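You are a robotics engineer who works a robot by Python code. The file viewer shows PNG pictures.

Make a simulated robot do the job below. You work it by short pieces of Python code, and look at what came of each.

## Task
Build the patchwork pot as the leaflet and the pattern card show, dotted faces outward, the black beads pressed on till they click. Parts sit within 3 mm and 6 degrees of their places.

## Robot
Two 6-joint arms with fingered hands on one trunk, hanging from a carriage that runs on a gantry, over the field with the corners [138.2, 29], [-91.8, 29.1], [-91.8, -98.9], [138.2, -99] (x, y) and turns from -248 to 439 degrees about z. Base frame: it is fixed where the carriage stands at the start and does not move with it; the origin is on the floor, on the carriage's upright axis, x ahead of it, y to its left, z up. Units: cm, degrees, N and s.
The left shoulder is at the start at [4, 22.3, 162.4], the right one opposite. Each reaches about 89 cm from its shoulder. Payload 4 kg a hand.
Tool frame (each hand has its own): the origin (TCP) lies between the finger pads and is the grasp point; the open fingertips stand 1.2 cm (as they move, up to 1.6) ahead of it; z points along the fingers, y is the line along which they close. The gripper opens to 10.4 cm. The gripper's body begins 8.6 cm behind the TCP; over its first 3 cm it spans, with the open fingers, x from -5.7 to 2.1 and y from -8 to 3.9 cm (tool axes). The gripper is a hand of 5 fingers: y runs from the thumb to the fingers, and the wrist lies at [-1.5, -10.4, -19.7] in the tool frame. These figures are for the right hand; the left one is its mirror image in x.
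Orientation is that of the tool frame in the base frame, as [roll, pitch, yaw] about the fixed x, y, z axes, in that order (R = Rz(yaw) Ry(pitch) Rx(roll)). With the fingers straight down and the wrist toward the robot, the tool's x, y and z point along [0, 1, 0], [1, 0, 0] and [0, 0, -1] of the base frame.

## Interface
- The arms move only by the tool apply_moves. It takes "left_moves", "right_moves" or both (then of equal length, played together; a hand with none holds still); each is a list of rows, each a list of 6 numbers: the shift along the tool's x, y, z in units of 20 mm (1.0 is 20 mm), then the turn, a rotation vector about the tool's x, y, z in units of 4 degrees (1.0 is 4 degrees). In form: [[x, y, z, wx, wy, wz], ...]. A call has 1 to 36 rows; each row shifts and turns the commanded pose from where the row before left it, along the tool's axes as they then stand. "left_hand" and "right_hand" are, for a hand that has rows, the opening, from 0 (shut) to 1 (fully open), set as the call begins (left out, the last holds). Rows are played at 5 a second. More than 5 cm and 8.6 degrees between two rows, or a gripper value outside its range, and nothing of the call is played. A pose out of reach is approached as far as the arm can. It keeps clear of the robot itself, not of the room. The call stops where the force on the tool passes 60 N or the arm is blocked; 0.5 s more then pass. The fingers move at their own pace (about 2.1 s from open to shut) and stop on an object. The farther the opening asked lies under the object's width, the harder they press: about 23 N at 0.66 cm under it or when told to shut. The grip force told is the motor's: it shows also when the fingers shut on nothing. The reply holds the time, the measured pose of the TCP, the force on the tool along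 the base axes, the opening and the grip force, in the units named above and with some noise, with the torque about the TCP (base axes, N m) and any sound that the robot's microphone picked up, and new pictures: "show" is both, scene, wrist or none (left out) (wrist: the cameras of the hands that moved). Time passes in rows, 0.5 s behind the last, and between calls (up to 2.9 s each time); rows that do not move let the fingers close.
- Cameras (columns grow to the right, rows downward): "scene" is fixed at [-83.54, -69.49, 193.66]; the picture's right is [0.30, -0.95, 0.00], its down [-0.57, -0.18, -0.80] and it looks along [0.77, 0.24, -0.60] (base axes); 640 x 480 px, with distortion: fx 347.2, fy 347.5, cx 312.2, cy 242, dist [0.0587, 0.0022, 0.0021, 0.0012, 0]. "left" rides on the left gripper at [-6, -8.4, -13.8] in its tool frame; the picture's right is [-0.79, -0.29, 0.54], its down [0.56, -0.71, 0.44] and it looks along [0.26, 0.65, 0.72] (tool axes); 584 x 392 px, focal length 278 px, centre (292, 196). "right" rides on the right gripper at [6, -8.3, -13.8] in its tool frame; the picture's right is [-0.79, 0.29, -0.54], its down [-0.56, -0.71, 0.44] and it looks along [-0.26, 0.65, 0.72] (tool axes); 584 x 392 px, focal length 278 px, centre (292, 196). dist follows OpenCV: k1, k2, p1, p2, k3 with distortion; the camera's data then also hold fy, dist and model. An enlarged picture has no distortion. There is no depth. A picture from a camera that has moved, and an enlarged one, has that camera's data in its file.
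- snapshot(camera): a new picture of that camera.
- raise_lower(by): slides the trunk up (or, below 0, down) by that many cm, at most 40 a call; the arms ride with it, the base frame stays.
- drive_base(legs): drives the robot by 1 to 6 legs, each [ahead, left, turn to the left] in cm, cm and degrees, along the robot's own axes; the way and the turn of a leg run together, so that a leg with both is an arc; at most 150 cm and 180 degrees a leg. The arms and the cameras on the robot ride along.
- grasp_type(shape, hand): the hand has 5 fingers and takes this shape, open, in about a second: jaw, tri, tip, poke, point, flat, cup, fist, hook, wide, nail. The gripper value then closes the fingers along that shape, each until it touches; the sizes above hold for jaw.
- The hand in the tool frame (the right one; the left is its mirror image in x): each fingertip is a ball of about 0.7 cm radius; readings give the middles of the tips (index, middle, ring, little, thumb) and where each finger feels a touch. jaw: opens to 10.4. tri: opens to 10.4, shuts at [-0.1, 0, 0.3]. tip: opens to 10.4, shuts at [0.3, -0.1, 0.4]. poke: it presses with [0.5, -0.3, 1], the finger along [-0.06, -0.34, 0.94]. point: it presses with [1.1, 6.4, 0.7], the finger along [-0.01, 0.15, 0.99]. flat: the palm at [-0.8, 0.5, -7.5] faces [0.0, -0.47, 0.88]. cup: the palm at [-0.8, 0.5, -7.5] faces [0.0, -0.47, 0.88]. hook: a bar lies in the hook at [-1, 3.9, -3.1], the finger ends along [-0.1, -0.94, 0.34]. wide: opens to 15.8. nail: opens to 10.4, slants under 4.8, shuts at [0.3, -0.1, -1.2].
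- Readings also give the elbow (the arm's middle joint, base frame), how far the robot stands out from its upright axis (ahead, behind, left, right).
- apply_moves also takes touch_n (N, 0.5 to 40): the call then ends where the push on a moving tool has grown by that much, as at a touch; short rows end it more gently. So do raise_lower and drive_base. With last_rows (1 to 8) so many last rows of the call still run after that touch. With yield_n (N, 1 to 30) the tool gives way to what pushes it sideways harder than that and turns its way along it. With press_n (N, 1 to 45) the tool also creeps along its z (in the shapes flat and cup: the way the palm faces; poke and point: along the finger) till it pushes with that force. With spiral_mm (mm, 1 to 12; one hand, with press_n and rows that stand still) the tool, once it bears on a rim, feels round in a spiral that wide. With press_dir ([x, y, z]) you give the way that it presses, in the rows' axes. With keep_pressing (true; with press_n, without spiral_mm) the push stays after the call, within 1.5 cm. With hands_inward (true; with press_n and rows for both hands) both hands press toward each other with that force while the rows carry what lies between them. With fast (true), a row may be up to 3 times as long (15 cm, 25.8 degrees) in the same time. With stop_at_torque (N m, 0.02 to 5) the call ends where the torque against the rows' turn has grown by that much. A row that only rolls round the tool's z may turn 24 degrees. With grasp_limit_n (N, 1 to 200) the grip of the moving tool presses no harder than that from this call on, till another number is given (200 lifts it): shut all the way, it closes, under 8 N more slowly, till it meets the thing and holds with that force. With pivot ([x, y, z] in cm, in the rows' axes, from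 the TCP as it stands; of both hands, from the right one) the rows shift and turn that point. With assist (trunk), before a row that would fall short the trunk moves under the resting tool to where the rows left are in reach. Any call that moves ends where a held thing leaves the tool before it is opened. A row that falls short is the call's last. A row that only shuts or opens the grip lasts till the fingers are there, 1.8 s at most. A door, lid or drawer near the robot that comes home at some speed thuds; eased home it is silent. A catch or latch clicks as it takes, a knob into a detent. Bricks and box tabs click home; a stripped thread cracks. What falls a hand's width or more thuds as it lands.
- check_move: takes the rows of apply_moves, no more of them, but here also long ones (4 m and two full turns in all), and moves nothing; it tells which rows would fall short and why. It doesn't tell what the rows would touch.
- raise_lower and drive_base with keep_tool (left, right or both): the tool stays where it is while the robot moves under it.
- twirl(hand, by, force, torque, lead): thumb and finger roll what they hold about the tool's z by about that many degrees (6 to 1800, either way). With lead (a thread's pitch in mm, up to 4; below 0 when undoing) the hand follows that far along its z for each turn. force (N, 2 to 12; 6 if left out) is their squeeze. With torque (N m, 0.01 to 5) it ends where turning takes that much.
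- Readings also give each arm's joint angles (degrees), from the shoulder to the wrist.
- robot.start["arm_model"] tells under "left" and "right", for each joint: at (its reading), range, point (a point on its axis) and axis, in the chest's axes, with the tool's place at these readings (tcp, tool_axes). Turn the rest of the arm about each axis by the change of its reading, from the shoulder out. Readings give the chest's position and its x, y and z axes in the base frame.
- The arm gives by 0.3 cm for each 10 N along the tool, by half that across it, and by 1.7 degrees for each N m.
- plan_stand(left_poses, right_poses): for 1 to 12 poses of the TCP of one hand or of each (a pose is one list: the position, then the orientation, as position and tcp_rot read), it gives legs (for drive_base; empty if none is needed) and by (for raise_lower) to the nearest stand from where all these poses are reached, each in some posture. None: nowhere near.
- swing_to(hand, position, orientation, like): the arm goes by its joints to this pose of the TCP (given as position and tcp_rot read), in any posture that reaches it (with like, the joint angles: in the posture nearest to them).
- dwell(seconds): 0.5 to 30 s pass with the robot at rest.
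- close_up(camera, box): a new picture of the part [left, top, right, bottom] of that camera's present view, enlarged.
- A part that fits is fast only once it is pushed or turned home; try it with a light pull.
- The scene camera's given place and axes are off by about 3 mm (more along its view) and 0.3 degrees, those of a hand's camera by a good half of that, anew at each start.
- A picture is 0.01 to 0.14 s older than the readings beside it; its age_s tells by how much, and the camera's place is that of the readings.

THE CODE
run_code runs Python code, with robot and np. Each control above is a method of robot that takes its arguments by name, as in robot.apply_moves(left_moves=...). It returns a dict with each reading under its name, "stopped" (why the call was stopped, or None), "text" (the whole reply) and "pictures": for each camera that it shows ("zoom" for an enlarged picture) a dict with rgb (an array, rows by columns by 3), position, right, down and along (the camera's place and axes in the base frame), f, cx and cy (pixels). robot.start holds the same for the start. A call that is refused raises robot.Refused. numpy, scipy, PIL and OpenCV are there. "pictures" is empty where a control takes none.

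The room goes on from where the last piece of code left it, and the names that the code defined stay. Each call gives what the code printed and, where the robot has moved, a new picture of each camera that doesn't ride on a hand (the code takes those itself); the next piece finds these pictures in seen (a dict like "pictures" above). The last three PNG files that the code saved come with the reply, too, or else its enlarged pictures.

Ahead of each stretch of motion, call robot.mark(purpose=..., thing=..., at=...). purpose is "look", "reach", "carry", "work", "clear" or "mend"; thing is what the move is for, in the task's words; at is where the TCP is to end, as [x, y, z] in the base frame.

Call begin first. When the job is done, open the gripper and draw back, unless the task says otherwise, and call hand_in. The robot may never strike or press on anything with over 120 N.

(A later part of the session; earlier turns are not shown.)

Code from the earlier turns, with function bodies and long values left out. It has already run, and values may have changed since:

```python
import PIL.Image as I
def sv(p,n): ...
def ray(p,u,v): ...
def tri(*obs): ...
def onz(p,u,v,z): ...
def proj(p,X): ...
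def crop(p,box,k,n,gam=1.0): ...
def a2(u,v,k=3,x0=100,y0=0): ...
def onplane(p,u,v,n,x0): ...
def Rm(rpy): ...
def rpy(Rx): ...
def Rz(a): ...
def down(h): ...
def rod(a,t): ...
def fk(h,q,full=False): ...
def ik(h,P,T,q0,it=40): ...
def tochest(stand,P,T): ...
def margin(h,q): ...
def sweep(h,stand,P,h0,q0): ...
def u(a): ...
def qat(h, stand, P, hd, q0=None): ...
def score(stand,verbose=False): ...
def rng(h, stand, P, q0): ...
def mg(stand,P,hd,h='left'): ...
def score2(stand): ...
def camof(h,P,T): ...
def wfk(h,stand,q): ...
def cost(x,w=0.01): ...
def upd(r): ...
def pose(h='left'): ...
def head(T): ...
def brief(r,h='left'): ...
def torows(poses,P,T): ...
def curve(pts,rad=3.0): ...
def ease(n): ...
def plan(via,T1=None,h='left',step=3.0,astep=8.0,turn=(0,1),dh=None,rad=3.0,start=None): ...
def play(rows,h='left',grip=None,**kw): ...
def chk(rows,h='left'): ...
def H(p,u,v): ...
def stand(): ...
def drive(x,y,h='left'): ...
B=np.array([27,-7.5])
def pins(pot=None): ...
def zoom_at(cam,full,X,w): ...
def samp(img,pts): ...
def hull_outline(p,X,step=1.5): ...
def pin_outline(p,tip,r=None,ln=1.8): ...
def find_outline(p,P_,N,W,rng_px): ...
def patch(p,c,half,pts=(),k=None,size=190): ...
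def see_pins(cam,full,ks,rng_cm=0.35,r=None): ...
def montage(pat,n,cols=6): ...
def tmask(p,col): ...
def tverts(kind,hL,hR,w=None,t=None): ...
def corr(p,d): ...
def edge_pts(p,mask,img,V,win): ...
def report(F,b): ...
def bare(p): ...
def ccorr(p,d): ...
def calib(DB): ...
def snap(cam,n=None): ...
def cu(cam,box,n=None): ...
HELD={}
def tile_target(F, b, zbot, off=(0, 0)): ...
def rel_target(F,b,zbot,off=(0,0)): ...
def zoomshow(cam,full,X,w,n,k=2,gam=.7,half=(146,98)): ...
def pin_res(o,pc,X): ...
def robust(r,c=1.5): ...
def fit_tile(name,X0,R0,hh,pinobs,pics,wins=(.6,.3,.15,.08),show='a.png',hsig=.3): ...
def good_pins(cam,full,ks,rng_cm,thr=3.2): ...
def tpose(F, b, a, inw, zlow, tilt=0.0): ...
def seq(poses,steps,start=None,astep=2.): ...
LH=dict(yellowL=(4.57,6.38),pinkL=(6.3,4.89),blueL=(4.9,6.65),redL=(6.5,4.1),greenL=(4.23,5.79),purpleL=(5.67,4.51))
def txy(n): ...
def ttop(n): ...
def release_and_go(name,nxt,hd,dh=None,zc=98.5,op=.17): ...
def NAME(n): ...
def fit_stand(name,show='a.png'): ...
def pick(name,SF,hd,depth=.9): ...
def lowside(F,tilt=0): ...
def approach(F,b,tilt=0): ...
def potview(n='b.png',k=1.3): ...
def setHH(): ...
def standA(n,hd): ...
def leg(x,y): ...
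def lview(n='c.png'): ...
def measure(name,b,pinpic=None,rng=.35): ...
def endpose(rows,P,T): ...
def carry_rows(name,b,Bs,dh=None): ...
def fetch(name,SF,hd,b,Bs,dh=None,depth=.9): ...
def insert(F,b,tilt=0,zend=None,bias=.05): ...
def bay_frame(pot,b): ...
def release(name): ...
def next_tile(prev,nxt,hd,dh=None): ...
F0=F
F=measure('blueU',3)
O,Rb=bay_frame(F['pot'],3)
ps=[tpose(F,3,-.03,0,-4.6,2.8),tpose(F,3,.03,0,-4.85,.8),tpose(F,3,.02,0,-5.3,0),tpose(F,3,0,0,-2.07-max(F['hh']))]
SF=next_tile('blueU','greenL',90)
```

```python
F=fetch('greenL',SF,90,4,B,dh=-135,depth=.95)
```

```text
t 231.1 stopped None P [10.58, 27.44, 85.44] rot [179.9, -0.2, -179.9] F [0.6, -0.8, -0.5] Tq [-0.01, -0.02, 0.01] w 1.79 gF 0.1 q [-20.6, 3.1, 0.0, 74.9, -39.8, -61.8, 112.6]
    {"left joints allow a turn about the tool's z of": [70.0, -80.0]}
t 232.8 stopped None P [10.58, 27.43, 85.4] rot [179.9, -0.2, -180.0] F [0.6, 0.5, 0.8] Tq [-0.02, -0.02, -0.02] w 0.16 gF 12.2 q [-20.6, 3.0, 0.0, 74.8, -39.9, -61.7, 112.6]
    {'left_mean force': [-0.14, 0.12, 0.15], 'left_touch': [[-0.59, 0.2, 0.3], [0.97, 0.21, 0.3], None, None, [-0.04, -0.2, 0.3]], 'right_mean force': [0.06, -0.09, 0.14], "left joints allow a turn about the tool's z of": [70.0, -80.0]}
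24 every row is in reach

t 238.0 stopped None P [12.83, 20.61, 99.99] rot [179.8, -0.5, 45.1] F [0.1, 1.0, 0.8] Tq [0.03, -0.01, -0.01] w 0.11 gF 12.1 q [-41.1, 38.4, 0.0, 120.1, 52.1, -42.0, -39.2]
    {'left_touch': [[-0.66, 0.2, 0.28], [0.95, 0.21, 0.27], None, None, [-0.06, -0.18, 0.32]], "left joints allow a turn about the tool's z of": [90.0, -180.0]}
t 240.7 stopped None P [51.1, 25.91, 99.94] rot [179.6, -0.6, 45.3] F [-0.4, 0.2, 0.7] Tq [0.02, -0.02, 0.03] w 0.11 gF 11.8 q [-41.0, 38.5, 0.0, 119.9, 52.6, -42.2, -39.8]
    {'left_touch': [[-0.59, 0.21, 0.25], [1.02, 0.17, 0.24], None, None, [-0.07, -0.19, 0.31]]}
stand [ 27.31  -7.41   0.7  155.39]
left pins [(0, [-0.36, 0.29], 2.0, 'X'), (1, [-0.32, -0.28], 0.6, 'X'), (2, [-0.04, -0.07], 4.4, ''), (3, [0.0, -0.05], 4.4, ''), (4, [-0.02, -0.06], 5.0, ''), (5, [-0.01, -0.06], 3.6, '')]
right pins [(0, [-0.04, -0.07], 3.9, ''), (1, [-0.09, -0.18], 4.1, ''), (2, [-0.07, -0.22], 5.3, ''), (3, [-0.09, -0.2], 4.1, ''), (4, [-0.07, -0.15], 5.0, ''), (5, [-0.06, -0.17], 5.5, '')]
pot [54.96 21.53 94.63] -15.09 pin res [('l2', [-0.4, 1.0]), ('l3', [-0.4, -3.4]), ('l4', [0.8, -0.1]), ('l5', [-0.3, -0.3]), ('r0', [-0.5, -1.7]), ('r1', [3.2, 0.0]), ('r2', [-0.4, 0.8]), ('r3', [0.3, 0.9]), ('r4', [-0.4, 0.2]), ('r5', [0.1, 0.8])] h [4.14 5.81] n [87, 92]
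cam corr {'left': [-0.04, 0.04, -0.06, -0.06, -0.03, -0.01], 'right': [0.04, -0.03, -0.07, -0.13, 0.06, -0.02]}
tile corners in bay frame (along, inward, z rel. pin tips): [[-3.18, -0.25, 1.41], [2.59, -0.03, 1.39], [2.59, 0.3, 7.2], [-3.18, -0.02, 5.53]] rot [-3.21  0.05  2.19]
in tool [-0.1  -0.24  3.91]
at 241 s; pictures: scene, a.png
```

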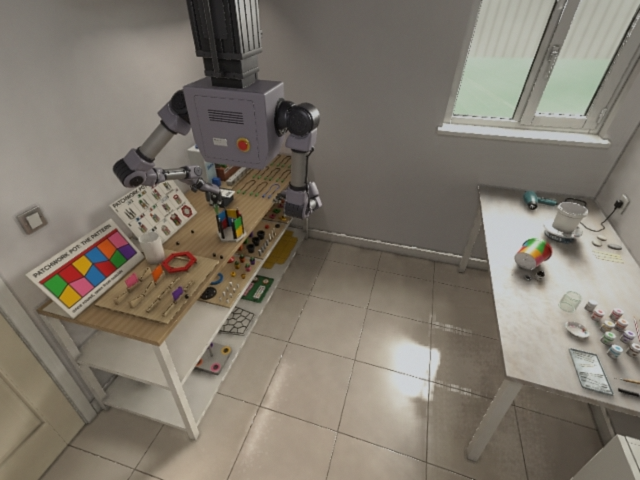

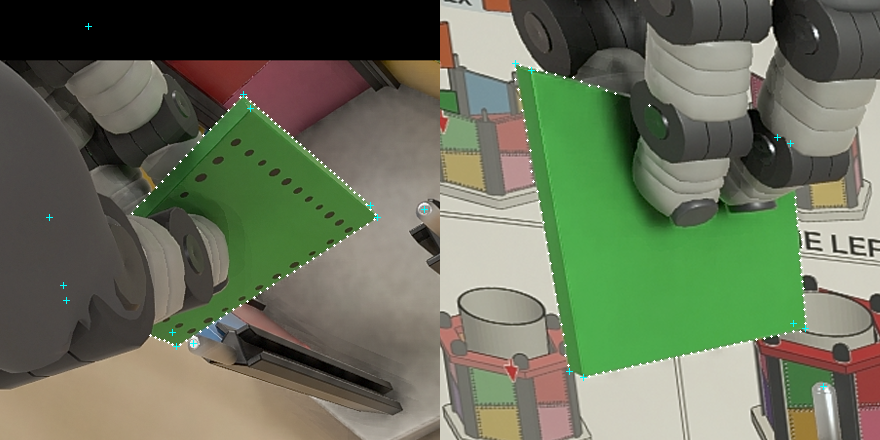

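```python
r=approach(F,4,4);F=measure('greenL',4)
```

```text
t 243.0 stopped None P [50.55, 25.67, 97.42] rot [176.8, -4.5, 43.0] F [-0.3, 0.3, 0.3] Tq [0.01, 0.01, 0.01] w 0.11 gF 11.9 q [-41.0, 34.2, 0.0, 115.5, 55.8, -37.8, -52.5]
    {'left_touch': [[-0.64, 0.26, 0.31], [1.03, 0.19, 0.31], None, None, [0.06, -0.2, 0.26]], "left joints allow a turn about the tool's z of": [100.0, -200.0]}
left pins [(0, [0.11, 0.28], 1.0, 'X'), (1, [0.05, 0.07], 0.6, 'X'), (2, [0.36, 0.25], 3.4, 'X'), (3, [-0.02, 0.03], 4.2, ''), (4, [-0.01, 0.02], 4.5, ''), (5, [-0.02, 0.01], 3.2, 'X')]
right pins [(0, [-0.05, -0.02], 4.0, ''), (1, [-0.05, -0.06], 4.2, ''), (2, [-0.06, -0.25], 4.8, ''), (3, [-0.08, -0.23], 4.2, ''), (4, [-0.06, -0.17], 5.0, ''), (5, [-0.05, -0.19], 5.5, '')]
pot [54.95 21.56 94.63] -15.1 pin res [('l3', [-0.1, 0.1]), ('l4', [-0.1, -0.4]), ('r0', [-0.2, -2.5]), ('r1', [0.2, -1.8]), ('r2', [-0.1, 1.3]), ('r3', [0.0, 1.4]), ('r4', [-0.3, 0.5]), ('r5', [0.1, 1.1])] h [4.12 5.81] n [87, 87]
cam corr {'left': [-0.02, 0.0, -0.05, -0.01, -0.05, -0.02], 'right': [0.02, -0.0, -0.07, -0.1, -0.0, 0.01]}
tile corners in bay frame (along, inward, z rel. pin tips): [[-2.93, -0.06, -1.06], [2.83, -0.05, -1.47], [3.24, -0.05, 4.32], [-2.63, -0.06, 3.06]] rot [-0.01  4.1   0.1 ]
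in tool [-0.05 -0.19  4.06]
at 243 s; pictures: scene, a.png
```

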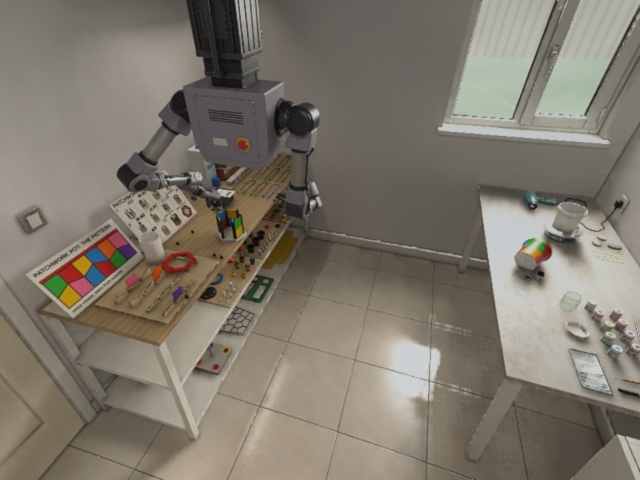

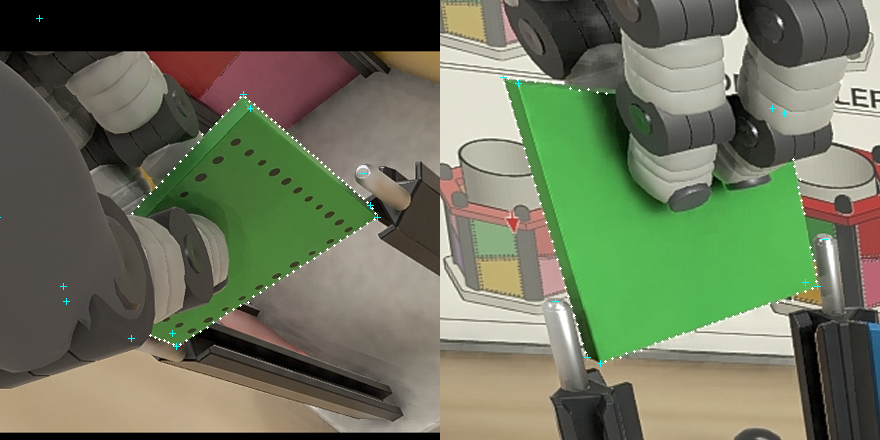

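```python
def insert(F,b,tilt=0,zend=None,bias=.075):
    s,dz=lowside(F,tilt);kind=F['kind']
    if kind=='U':
        zend=-2.07-max(F['hh'])
        ps=[tpose(F,b,-s*.08,0,-2.2),tpose(F,b,s*bias,0,min(-2.5,-1.5-dz)),tpose(F,b,s*bias,0,-2.05-dz),tpose(F,b,0,0,-2.5-dz),tpose(F,b,0,0,zend)];st=[.35,.4,.3,.5,.5]
    else:
        pe=tpose(F,b,0,0,-8);zend=-8+(91.55-pe[0][2])
        ps=[tpose(F,b,-s*.08,0,-2.03,tilt),tpose(F,b,s*bias,0,-2.1,tilt),tpose(F,b,s*bias*.7,0,-2.55,tilt*.3),tpose(F,b,0,0,-3.2,0),tpose(F,b,0,0,zend,0)];st=[.3,.2,.25,.4,.5]
    r=play(seq(ps,st,astep=1.5),touch_n=3.5);print('target z',ps[-1][0][2].round(2));return r
r=insert(F,4,4);lview();LH['greenL']=tuple(F['hh']);setHH();potview();
```

```text
t 246.7 stopped None P [50.83, 25.77, 91.45] rot [176.5, -0.3, 42.8] F [0.1, -1.2, -1.3] Tq [-0.01, 0.01, 0.0] w 0.11 gF 12.0 q [-32.1, 28.9, 0.0, 101.4, 65.8, -42.7, -65.8]
    {'left_touch': [[-0.63, 0.18, 0.34], [0.94, 0.15, 0.29], None, None, [-0.04, -0.2, 0.27]], "left joints allow a turn about the tool's z of": [120.0, -220.0]}
target z 91.55
at 247 s; pictures: scene, c.png, b.png
```

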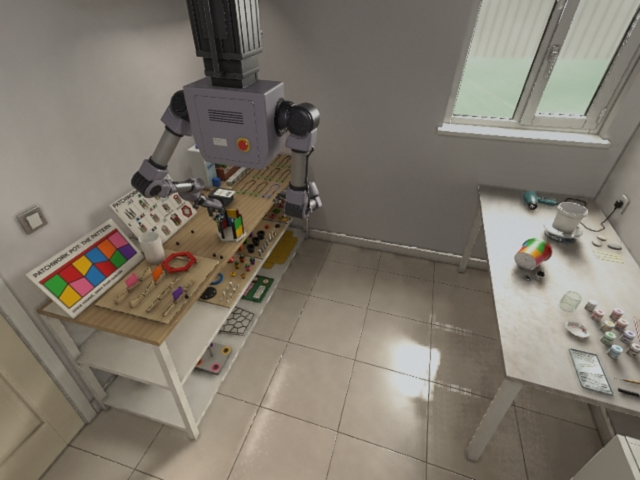

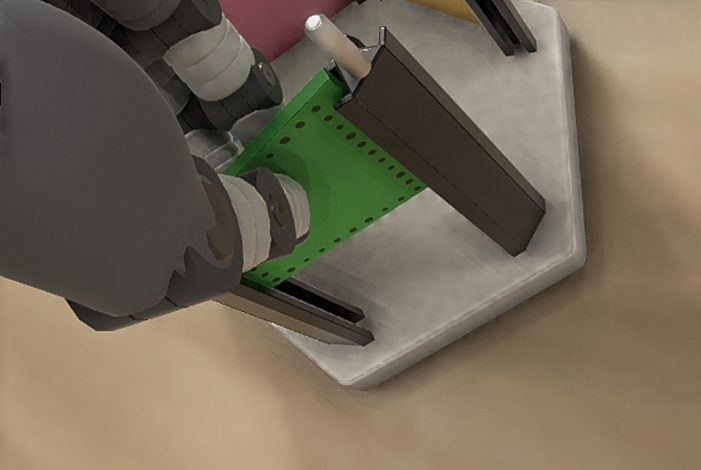

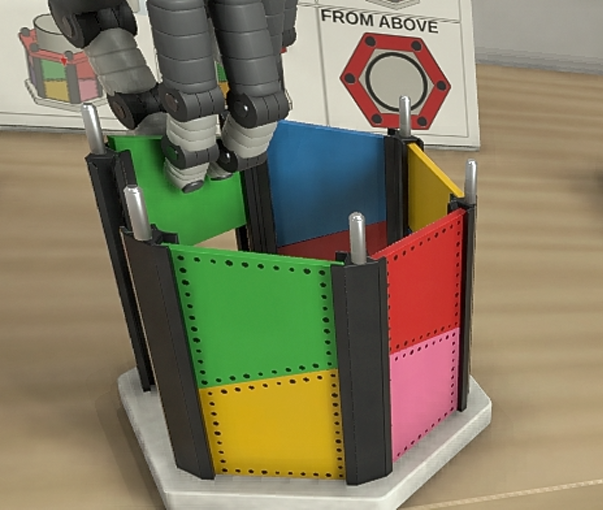

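```python
SF=next_tile('greenL','orangeU',90,dh=90-head(pose()[1]))
```

```text
t 248.6 stopped None P [50.85, 25.81, 91.73] rot [176.6, -0.3, 42.7] F [-0.3, -0.8, -0.4] Tq [0.01, -0.03, 0.0] w 1.8 gF 0.1 q [-32.5, 29.2, 0.0, 102.2, 65.4, -42.7, -65.1]
    {"left joints allow a turn about the tool's z of": [120.0, -220.0]}
None None
22 every row is in reach

t 253.5 stopped None P [49.36, 40.07, 98.49] rot [179.9, 0.1, -179.8] F [0.8, -0.4, 0.4] Tq [0.05, 0.02, -0.01] w 1.8 gF 0.2 q [-29.8, 19.0, 0.0, 105.0, -20.6, -80.3, 103.1]
    {"left joints allow a turn about the tool's z of": [90.0, -60.0]}
t 256.1 stopped None P [11.28, 34.69, 98.57] rot [179.7, 0.1, 179.4] F [-0.1, -0.3, -0.3] Tq [0.02, 0.02, 0.04] w 1.8 gF 0.1 q [-29.7, 18.9, 0.0, 105.0, -20.7, -80.3, 102.9]
stand [-11.25 -12.55   0.   155.46]
orangeU top middle [10.61 34.95 88.31] yaw 0.0 dx [-0.19 -0.18  0.08  0.   -0.02] n [58, 59]
at 256 s; pictures: scene, c.png, b.png, a.png
```

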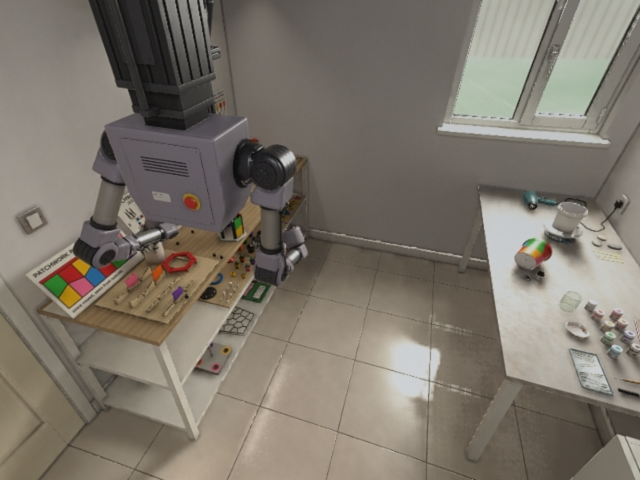

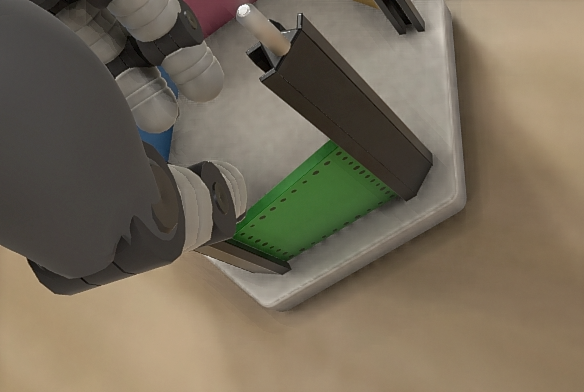

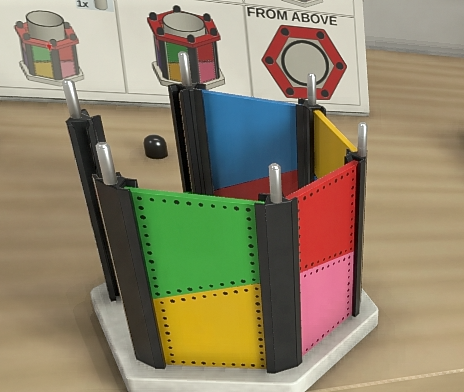

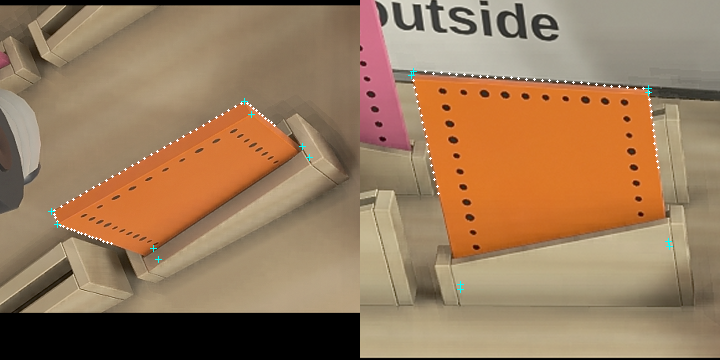

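```python
La=snap('left');Ra=snap('right')
ringL=zoom_at('left',La,[23.3,32.8,83.7],230);ringR=zoom_at('right',Ra,[23.3,32.8,83.7],130)
cupL=zoom_at('left',La,[24,46.8,90],200);cupR=zoom_at('right',Ra,[24,46.8,88],150)
I.fromarray(np.vstack([np.hstack([La['rgb'],Ra['rgb']]),np.hstack([ringL['rgb'],ringR['rgb']]),np.hstack([cupL['rgb'],cupR['rgb']])])).save('c.png')
F=fetch('orangeU',SF,90,4,B,dh=-135,depth=.85)
```

```text
t 258.7 stopped None P [10.66, 35.1, 87.43] rot [180.0, -0.1, 180.0] F [-0.3, 0.0, -0.4] Tq [0.05, 0.04, 0.05] w 1.8 gF 0.1 q [-21.8, 13.3, 0.0, 77.7, -28.2, -61.8, 109.5]
    {"left joints allow a turn about the tool's z of": [70.0, -90.0]}
t 260.2 stopped None P [10.64, 35.13, 87.44] rot [179.9, -0.1, 179.8] F [-0.2, 0.6, 0.5] Tq [0.01, 0.0, -0.04] w 0.0 gF 11.7 q [-21.8, 13.3, 0.0, 77.7, -28.2, -61.8, 109.5]
    {'left_mean force': [-0.07, -0.21, 0.4], 'left_touch': [[-0.56, 0.18, 0.42], [1.0, 0.09, 0.43], None, None, [0.01, -0.3, 0.34]], 'right_mean force': [-0.06, 0.26, 0.04], "left joints allow a turn about the tool's z of": [70.0, -90.0]}
24 every row is in reach

t 265.4 stopped None P [12.7, 20.6, 102.15] rot [179.5, -0.2, 45.0] F [-0.5, 0.3, -0.8] Tq [0.01, -0.04, 0.03] w 0.0 gF 12.1 q [-44.2, 43.3, 0.0, 123.6, 51.5, -39.3, -33.6]
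    {'left_touch': [[-0.66, 0.23, 0.27], [0.98, 0.09, 0.44], None, None, [0.08, -0.33, 0.32]], "left joints allow a turn about the tool's z of": [90.0, -180.0]}
t 268.1 stopped None P [51.17, 25.61, 102.06] rot [179.4, 0.0, 45.2] F [0.1, -0.8, 0.2] Tq [-0.01, -0.01, 0.01] w 0.0 gF 12.3 q [-44.1, 43.2, 0.0, 123.5, 51.5, -39.3, -33.6]
    {'left_touch': [[-0.55, 0.24, 0.27], [1.02, 0.11, 0.4], None, None, [0.16, -0.35, 0.32]]}
stand [ 27.1   -7.4    0.   155.47]
left pins [(0, [0.22, -0.35], 1.9, 'X'), (1, [0.32, -0.29], 0.7, 'X'), (2, [-0.2, -0.1], 4.3, ''), (3, [-0.21, -0.09], 4.7, ''), (4, [-0.2, -0.04], 4.5, ''), (5, [-0.18, -0.02], 4.0, '')]
right pins [(0, [-0.14, 0.03], 3.9, ''), (1, [-0.16, -0.0], 4.1, ''), (2, [-0.17, -0.18], 5.4, ''), (3, [-0.17, -0.13], 4.1, ''), (4, [-0.13, -0.1], 4.9, ''), (5, [-0.13, -0.15], 5.5, '')]
pot [55.04 21.57 94.62] -15.12 pin res [('l2', [-0.1, 1.2]), ('l3', [-0.4, 0.4]), ('l4', [-0.3, -0.8]), ('l5', [0.3, -1.1]), ('r0', [0.1, -2.2]), ('r1', [0.4, -1.7]), ('r2', [-0.2, 1.3]), ('r3', [0.5, 0.8]), ('r4', [-1.0, 0.5]), ('r5', [0.3, 1.6])] h [6.8  5.19] n [90, 95]
cam corr {'left': [-0.12, 0.06, -0.08, -0.11, -0.05, -0.01], 'right': [0.12, -0.06, -0.01, -0.07, -0.02, -0.14]}
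tile corners in bay frame (along, inward, z rel. pin tips): [[-2.94, -0.13, 1.32], [2.8, 0.33, 2.97], [2.75, 0.48, 8.16], [-3.01, 0.08, 8.11]] rot [-1.76 -0.49  4.04]
in tool [ 0.02 -0.02 -0.7 ]
at 268 s; pictures: scene, c.png, a.png
```

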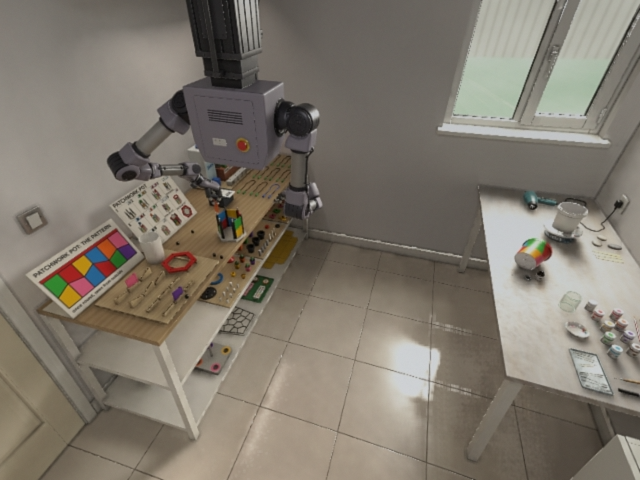

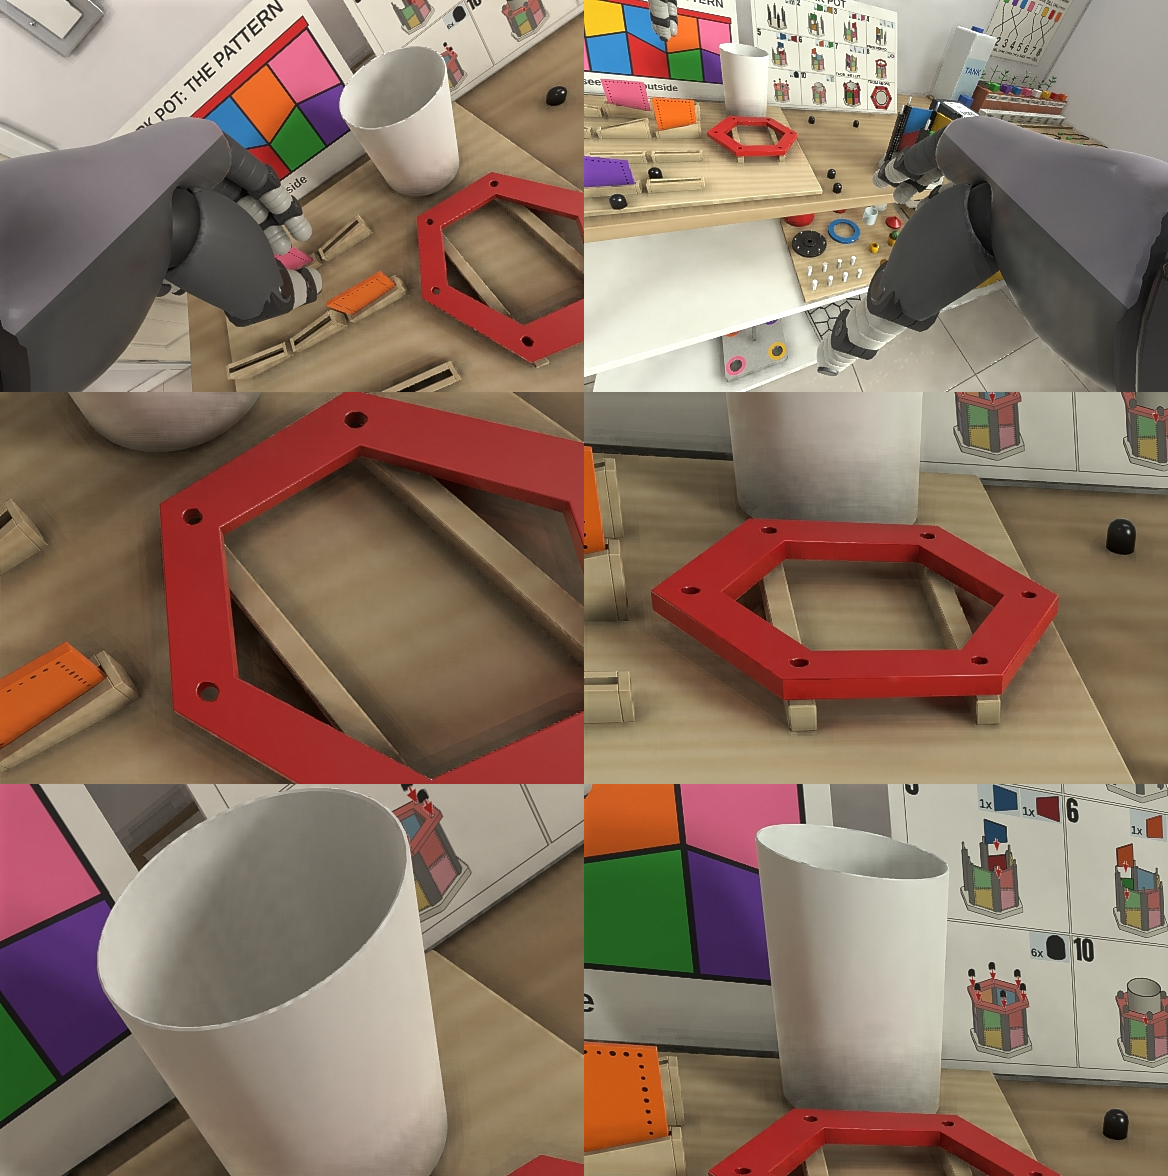

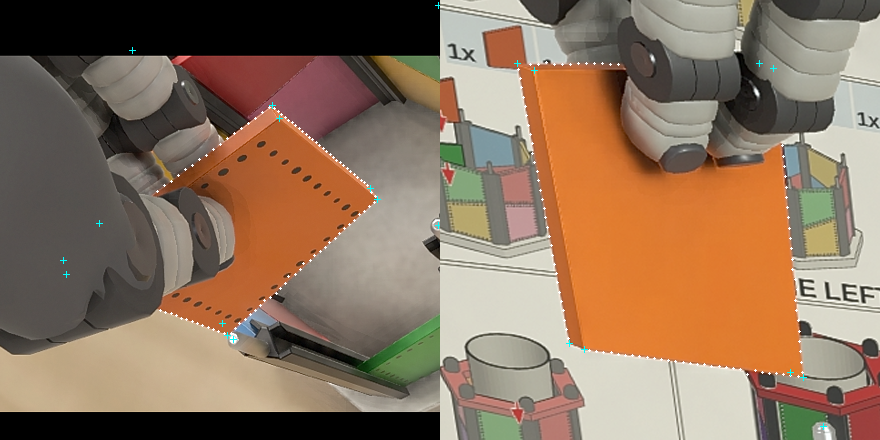

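```python
r=approach(F,4);F=measure('orangeU',4)
```

```text
t 270.2 stopped None P [50.77, 25.68, 99.23] rot [177.5, -0.8, 41.0] F [-0.2, 0.8, -0.3] Tq [-0.01, -0.01, 0.01] w 0.0 gF 12.1 q [-41.2, 40.1, 0.0, 117.8, 60.0, -40.0, -48.2]
    {'left_touch': [[-0.61, 0.19, 0.32], [1.04, 0.07, 0.34], None, None, [0.1, -0.27, 0.27]], "left joints allow a turn about the tool's z of": [90.0, -190.0]}
left pins [(0, [-0.07, 0.12], 2.5, 'X'), (1, [-0.07, 0.23], 0.6, 'X'), (2, [-0.0, -0.03], 4.3, ''), (3, [-0.02, -0.04], 4.6, ''), (4, [-0.03, -0.06], 4.6, ''), (5, [-0.05, -0.07], 3.5, '')]
right pins [(0, [-0.24, -0.11], 3.8, ''), (1, [-0.31, -0.15], 4.2, ''), (2, [-0.29, -0.19], 5.4, ''), (3, [-0.3, -0.14], 4.2, ''), (4, [-0.26, -0.12], 4.8, ''), (5, [-0.24, -0.16], 5.4, '')]
pot [54.96 21.63 94.62] -15.07 pin res [('l2', [-0.8, -1.9]), ('l3', [0.4, -0.6]), ('l4', [0.2, -0.0]), ('l5', [-0.3, 0.6]), ('r0', [-0.3, -0.3]), ('r1', [3.5, 0.4]), ('r2', [-1.3, 1.4]), ('r3', [-0.0, 1.1]), ('r4', [-0.6, 0.8]), ('r5', [0.2, 1.3])] h [6.84 5.18] n [90, 95]
cam corr {'left': [-0.09, 0.03, -0.06, 0.15, -0.01, -0.01], 'right': [0.09, -0.03, -0.04, -0.02, 0.12, -0.13]}
tile corners in bay frame (along, inward, z rel. pin tips): [[-2.87, 0.03, -1.53], [2.9, 0.03, 0.11], [2.92, 0.06, 5.29], [-2.85, 0.07, 5.31]] rot [-0.32  0.2  -0.1 ]
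in tool [ 0.07  0.01 -0.7 ]
at 270 s; pictures: scene, a.png
```

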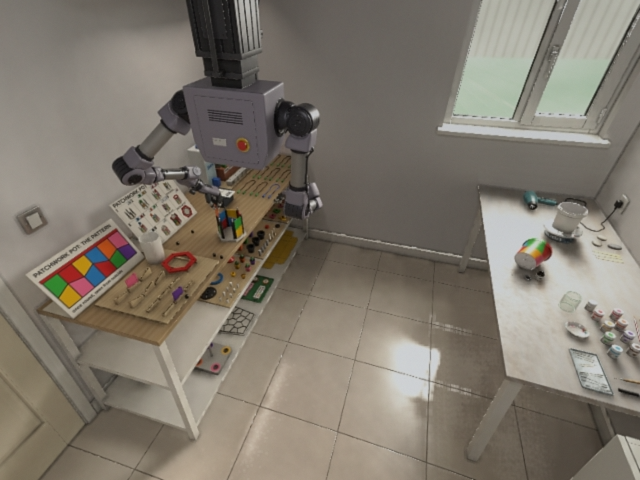

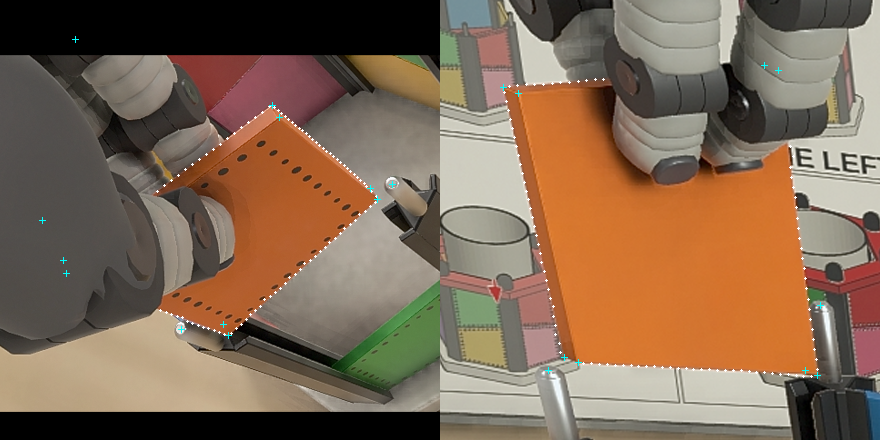

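```python
r=insert(F,4);lview()
```

```text
t 274.2 stopped None P [50.66, 25.6, 91.88] rot [177.2, -0.5, 41.5] F [1.0, 0.3, 0.2] Tq [0.0, 0.02, 0.01] w 0.0 gF 12.1 q [-33.1, 29.8, 0.0, 102.7, 65.0, -42.8, -64.9]
    {'left_touch': [[-0.59, 0.23, 0.27], [1.04, 0.09, 0.36], None, None, [0.09, -0.16, 0.25]], "left joints allow a turn about the tool's z of": [120.0, -220.0]}
target z 91.86
at 274 s; pictures: scene, c.png
```

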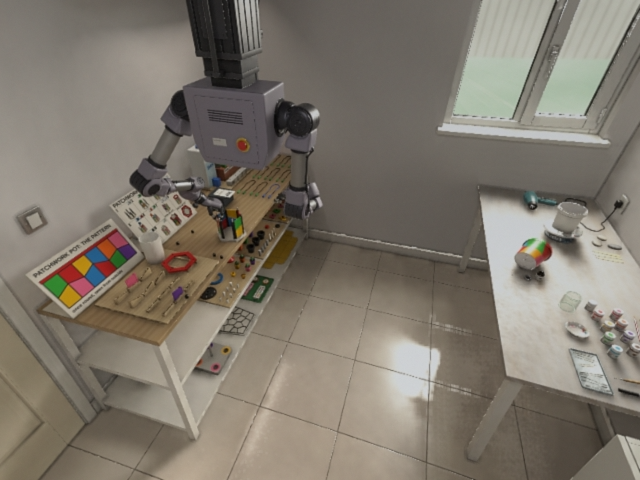

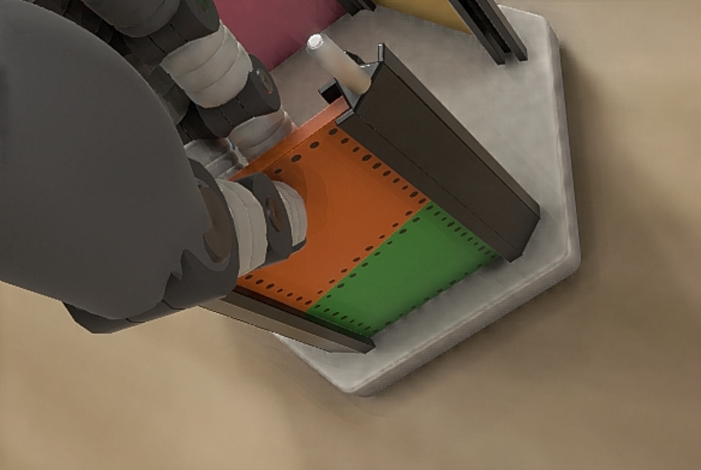

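```python
SF=next_tile('orangeU','purpleL',90,dh=90-head(pose()[1]))
```

```text
t 276.0 stopped None P [50.7, 25.68, 92.23] rot [177.2, -0.5, 41.4] F [0.4, 0.1, -0.2] Tq [-0.02, 0.0, 0.0] w 1.76 gF 0.1 q [-33.6, 30.2, 0.0, 103.6, 64.7, -42.7, -64.0]
    {"left joints allow a turn about the tool's z of": [120.0, -220.0]}
None None
22 left hand would fall short: row 21, 22 (row 21: the arm would meet the robot's body; short by 0.2 cm and 7.0 degrees; another posture of the arm reaches the last pose; with assist the robot looks for a place from which the rows are in reach)
at 276 s; pictures: scene, c.png
```

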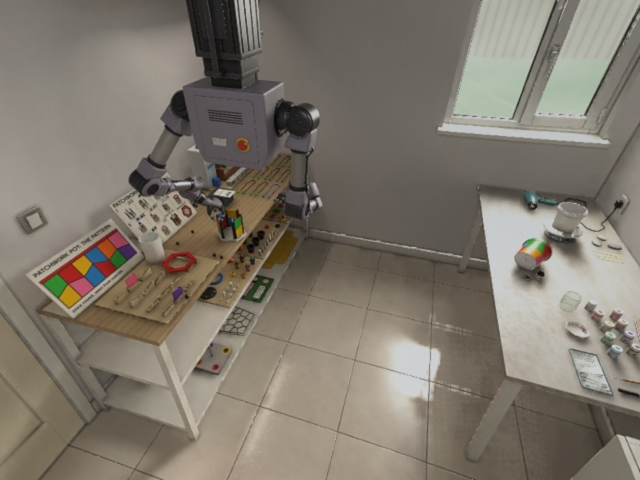

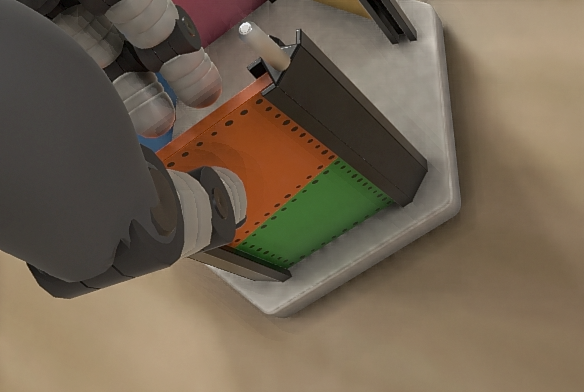

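```python
def standA(n,hd):
    x,y=txy(n)
    return np.array([x-22,max(-7.5,y-41) if hd<0 else y-41])
def goto_tile(nxt,hd,dh=None):
    P,T=pose();A=standA(nxt,hd);zc=98.5;tg=np.r_[txy(nxt),zc]+np.r_[stand()[:2]-A,0]
    robot.mark(purpose='reach',thing=NAME(nxt),at=[*map(float,txy(nxt)),float(ttop(nxt)-.9)])
    if dh is None: dh=(hd-head(T)+180)%360-180
    P1=np.r_[P[:2],96.8];rows=plan([P1],T,step=2.0)[:-1]
    rows+=plan([[P[0],P[1],zc+.2],tg],down(hd),rad=2.0,step=2.6,dh=dh,start=endpose(rows,P,T),turn=(.04,1),astep=8.3)
    c=robot.check_move(left_moves=rows[:36]);print(len(rows),c['text'][:400].split('left fingertips')[0])
    if 'every row is in reach' not in c['text']: return None
    r=play(rows)
    if r['stopped']: return None
    potview('b.png',1.0);r=drive(*A);return fit_stand(nxt)
def next_tile(prev,nxt,hd,dh=None):
    release(NAME(prev));return goto_tile(nxt,hd,dh)
SF=goto_tile('purpleL',90,dh=90-head(pose()[1]))
```

```text
22 every row is in reach

t 280.8 stopped None P [49.09, 33.74, 98.68] rot [179.7, 0.0, 179.8] F [1.0, 0.7, 0.1] Tq [0.0, 0.0, 0.0] w 1.78 gF 0.0 q [-29.1, 6.8, 0.0, 106.8, -31.7, -81.3, 99.1]
    {"left joints allow a turn about the tool's z of": [240.0, -50.0]}
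t 283.9 stopped None P [3.42, 19.29, 98.65] rot [179.7, -0.1, 179.8] F [-0.5, 0.0, -1.0] Tq [-0.04, -0.03, 0.01] w 1.78 gF 0.1 q [-29.1, 6.8, 0.0, 106.8, -31.7, -81.2, 98.9]
stand [-18.68 -21.7    0.09 155.41]
purpleL top middle [ 3.21 19.44 86.65] yaw -0.14 dx [-0.17 -0.09  0.21 -0.14  0.01] n [53, 59]
at 284 s; pictures: scene, b.png, a.png
```

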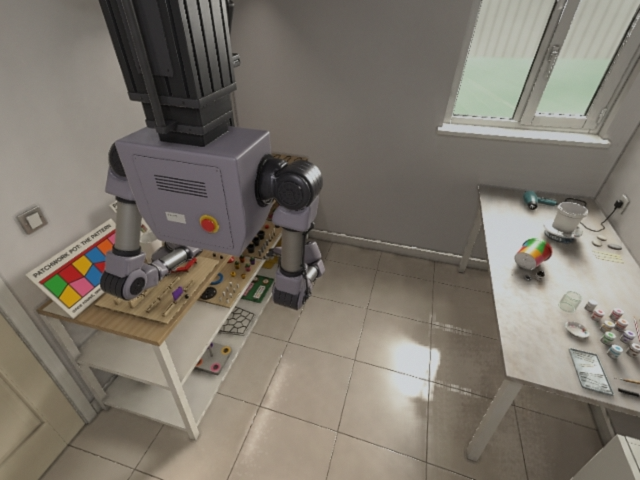

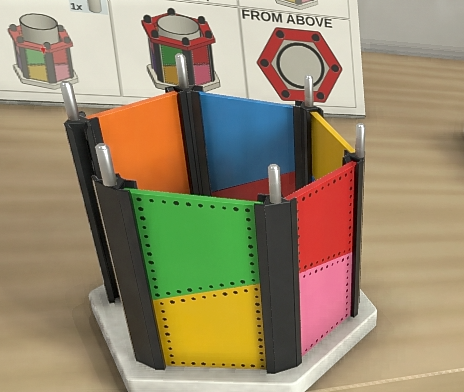

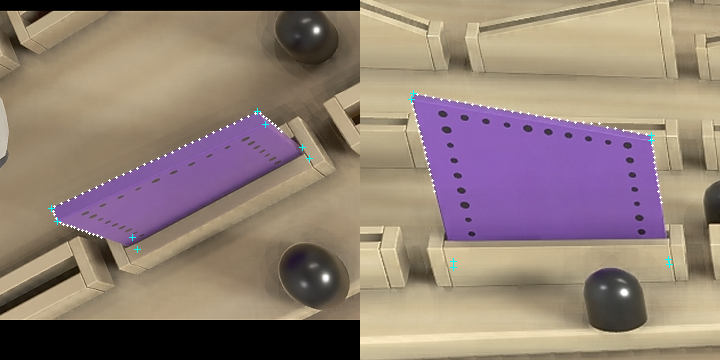

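```python
La=snap('left');Ra=snap('right')
bL1=zoom_at('left',La,[4.8,16.6,82.2],70);bR1=zoom_at('right',Ra,[4.8,16.6,82.2],45)
bL2=zoom_at('left',La,[8.4,23,82.2],70);bR2=zoom_at('right',Ra,[8.4,23,82.2],45)
I.fromarray(np.vstack([np.hstack([bL1['rgb'],bR1['rgb']]),np.hstack([bL2['rgb'],bR2['rgb']])])).save('c.png')
B6=np.array([22.5,-10.])
F=fetch('purpleL',SF,90,5,B6,dh=-75,depth=.95)
```

```text
t 286.1 stopped None P [3.04, 19.77, 85.8] rot [-179.8, 0.0, 179.9] F [0.3, -0.3, 0.5] Tq [0.05, 0.0, 0.01] w 1.78 gF 0.0 q [-21.0, 5.3, 0.0, 75.6, -37.0, -61.3, 111.8]
    {"left joints allow a turn about the tool's z of": [70.0, -80.0]}
t 288.3 stopped None P [3.25, 19.7, 85.69] rot [-179.8, 0.0, 179.8] F [0.2, 0.1, 0.1] Tq [0.0, -0.03, -0.01] w 0.01 gF 12.2 q [-20.9, 5.2, 0.0, 75.6, -37.0, -61.4, 111.7]
    {'left_mean force': [0.2, 0.21, 0.25], 'left_touch': [[-0.57, 0.2, 0.51], [1.06, 0.19, 0.32], None, None, [0.0, -0.24, 0.5]], 'right_mean force': [0.03, -0.04, -0.2], "left joints allow a turn about the tool's z of": [70.0, -80.0]}
16 every row is in reach

t 292.0 stopped None P [8.27, 8.33, 100.15] rot [180.0, -0.2, 104.7] F [-0.3, 0.0, -0.4] Tq [0.01, -0.01, 0.01] w 0.01 gF 12.4 q [-36.0, 1.2, 0.0, 117.9, -11.8, -46.6, 20.9]
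    {'left_touch': [[-0.59, 0.23, 0.53], [1.0, 0.24, 0.23], None, None, [0.01, -0.11, 0.39]], "left joints allow a turn about the tool's z of": [140.0, -30.0]}
t 294.8 stopped None P [49.36, 20.28, 100.09] rot [-180.0, -0.1, 104.8] F [0.5, -0.1, 0.2] Tq [0.0, 0.0, 0.03] w 0.01 gF 11.8 q [-36.0, 1.2, 0.0, 117.9, -11.8, -46.7, 21.0]
    {'left_touch': [[-0.61, 0.19, 0.48], [1.03, 0.12, 0.31], None, None, [0.06, -0.25, 0.35]]}
stand [ 22.49 -10.12   0.26 155.43]
left pins [(0, [0.12, 0.01], 4.3, ''), (1, [0.34, -0.23], 2.1, 'X'), (2, [0.12, 0.01], 0.8, 'X'), (3, [0.14, -0.02], 4.0, ''), (4, [0.14, 0.02], 4.2, ''), (5, [0.12, 0.03], 4.5, '')]
right pins [(0, [-0.04, -0.18], 4.0, ''), (1, [-0.02, -0.27], 5.4, ''), (2, [-0.04, -0.23], 5.3, ''), (3, [-0.06, -0.17], 5.0, ''), (4, [-0.04, -0.16], 5.3, ''), (5, [-0.02, -0.21], 5.5, '')]
pot [54.94 21.58 94.59] -15.08 pin res [('l0', [0.2, 1.2]), ('l3', [-0.2, -1.1]), ('l4', [0.3, -5.3]), ('l5', [0.2, -1.9]), ('r0', [1.2, 0.1]), ('r1', [-0.7, 1.2]), ('r2', [-0.7, 1.1]), ('r3', [0.1, 1.0]), ('r4', [-0.5, 1.1]), ('r5', [-0.6, 1.5])] h [5.78 4.67] n [75, 58]
cam corr {'left': [-0.07, 0.03, 0.07, 0.02, -0.06, -0.01], 'right': [0.06, -0.03, -0.03, -0.17, 0.29, -0.05]}
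tile corners in bay frame (along, inward, z rel. pin tips): [[-2.89, -0.03, 1.11], [2.88, 0.11, 1.11], [2.87, 0.31, 5.78], [-2.9, 0.23, 6.88]] rot [-2.55 -0.02  1.36]
in tool [-0.18 -0.14  4.39]
at 295 s; pictures: scene, c.png, a.png
```

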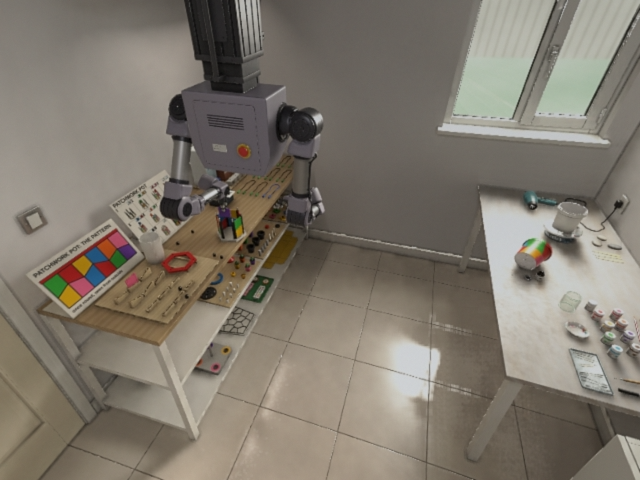

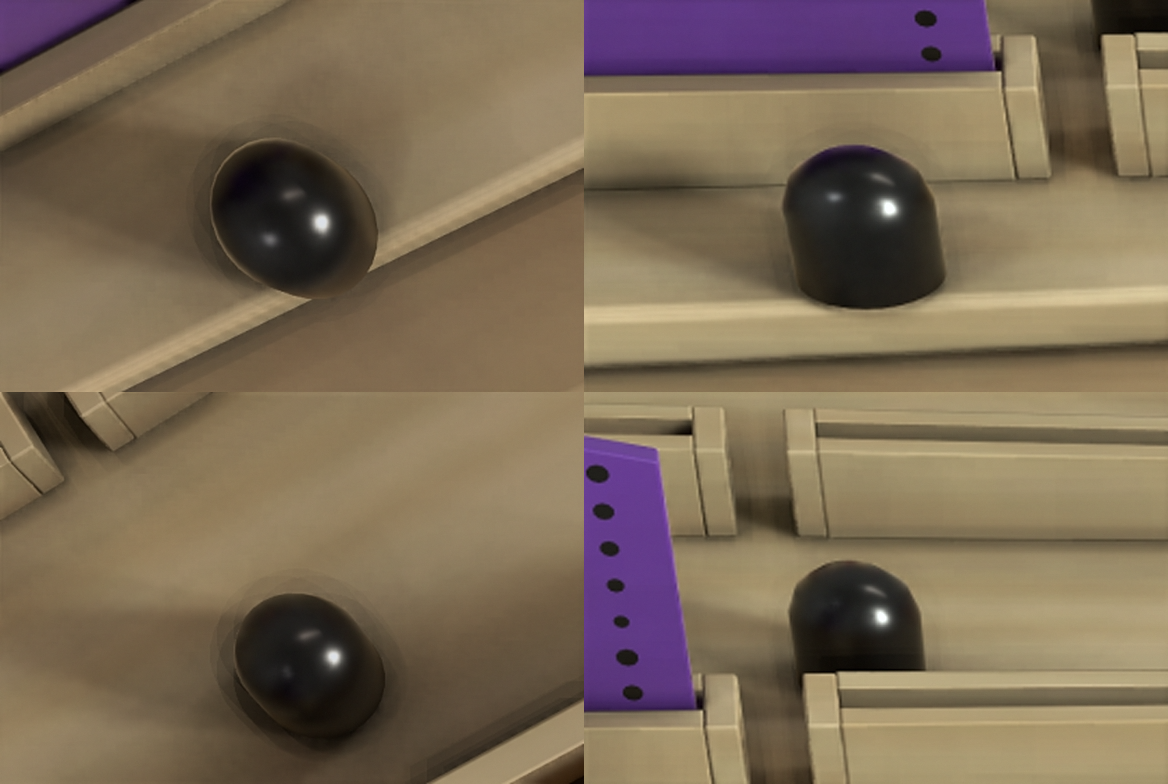

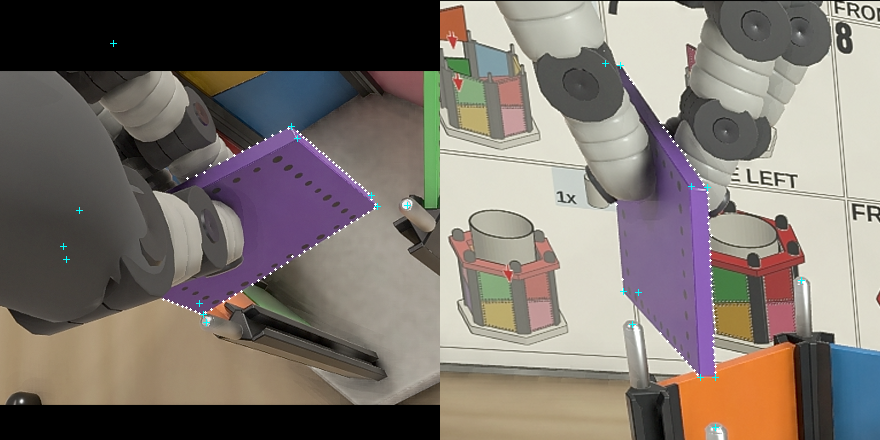

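```python
r=approach(F,5,4);F=measure('purpleL',5)
```

```text
t 297.0 stopped None P [49.27, 19.86, 97.7] rot [177.5, -4.4, 103.7] F [-0.4, -0.6, -0.6] Tq [0.03, 0.01, -0.02] w 0.01 gF 11.9 q [-35.8, -2.3, 0.0, 111.4, -20.1, -38.7, 21.4]
    {'left_touch': [[-0.62, 0.28, 0.41], [0.97, 0.2, 0.3], None, None, [-0.02, -0.16, 0.47]], "left joints allow a turn about the tool's z of": [140.0, -30.0]}
left pins [(0, [0.19, 0.08], 4.2, ''), (1, [-0.36, -0.33], 1.0, 'X'), (2, [-0.18, -0.16], 0.7, 'X'), (3, [0.24, 0.11], 3.2, ''), (4, [0.14, 0.0], 4.0, ''), (5, [0.11, -0.0], 4.6, '')]
right pins [(0, [-0.03, -0.24], 4.0, ''), (1, [-0.01, -0.31], 5.4, ''), (2, [-0.03, -0.28], 5.3, ''), (3, [-0.03, -0.22], 2.7, 'X'), (4, [-0.02, -0.21], 5.2, ''), (5, [-0.01, -0.26], 5.5, '')]
pot [54.89 21.56 94.6 ] -15.0 pin res [('l0', [-0.5, -8.0]), ('l3', [9.0, -14.3]), ('l4', [-0.4, -1.1]), ('l5', [0.9, 0.4]), ('r0', [1.7, 0.5]), ('r1', [-1.2, 1.5]), ('r2', [-0.5, 1.4]), ('r4', [-0.6, 1.3]), ('r5', [-0.1, 1.7])] h [5.79 4.69] n [78, 60]
cam corr {'left': [-0.05, 0.07, 0.03, 0.08, -0.1, -0.05], 'right': [0.05, -0.07, -0.02, -0.16, 0.23, 0.03]}
tile corners in bay frame (along, inward, z rel. pin tips): [[-2.93, -0.03, -1.01], [2.83, -0.0, -1.42], [3.16, -0.04, 3.26], [-2.51, -0.07, 4.76]] rot [0.41 4.08 0.25]
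in tool [-0.1  -0.24  4.32]
at 297 s; pictures: scene, a.png
```

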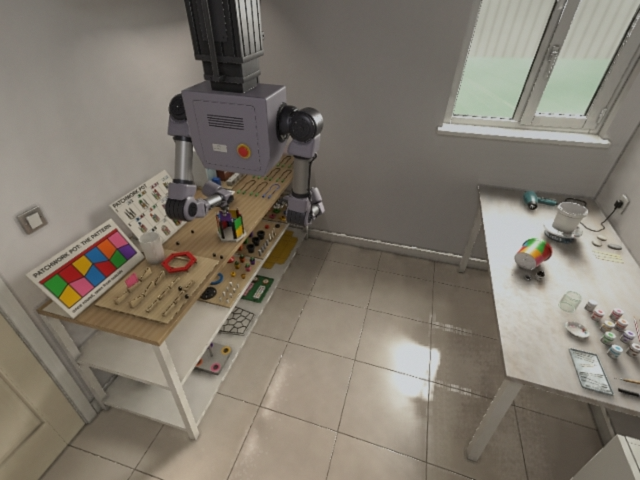

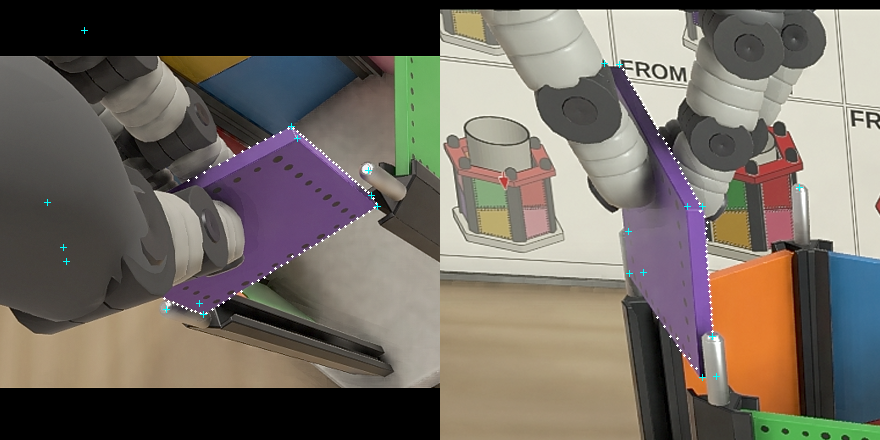

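```python
r=insert(F,5,4);lview();LH['purpleL']=tuple(F['hh']);setHH()
```

```text
t 301.0 stopped None P [49.13, 20.1, 91.59] rot [177.7, -0.4, 103.2] F [0.4, 0.5, -0.1] Tq [0.01, 0.0, 0.03] w 0.01 gF 11.7 q [-32.7, 1.1, 0.0, 97.9, -17.6, -27.9, 26.5]
    {'left_touch': [[-0.6, 0.16, 0.44], [1.05, 0.22, 0.35], None, None, [-0.02, -0.11, 0.4]], "left joints allow a turn about the tool's z of": [180.0, -150.0]}
target z 91.55
at 301 s; pictures: scene, c.png
```

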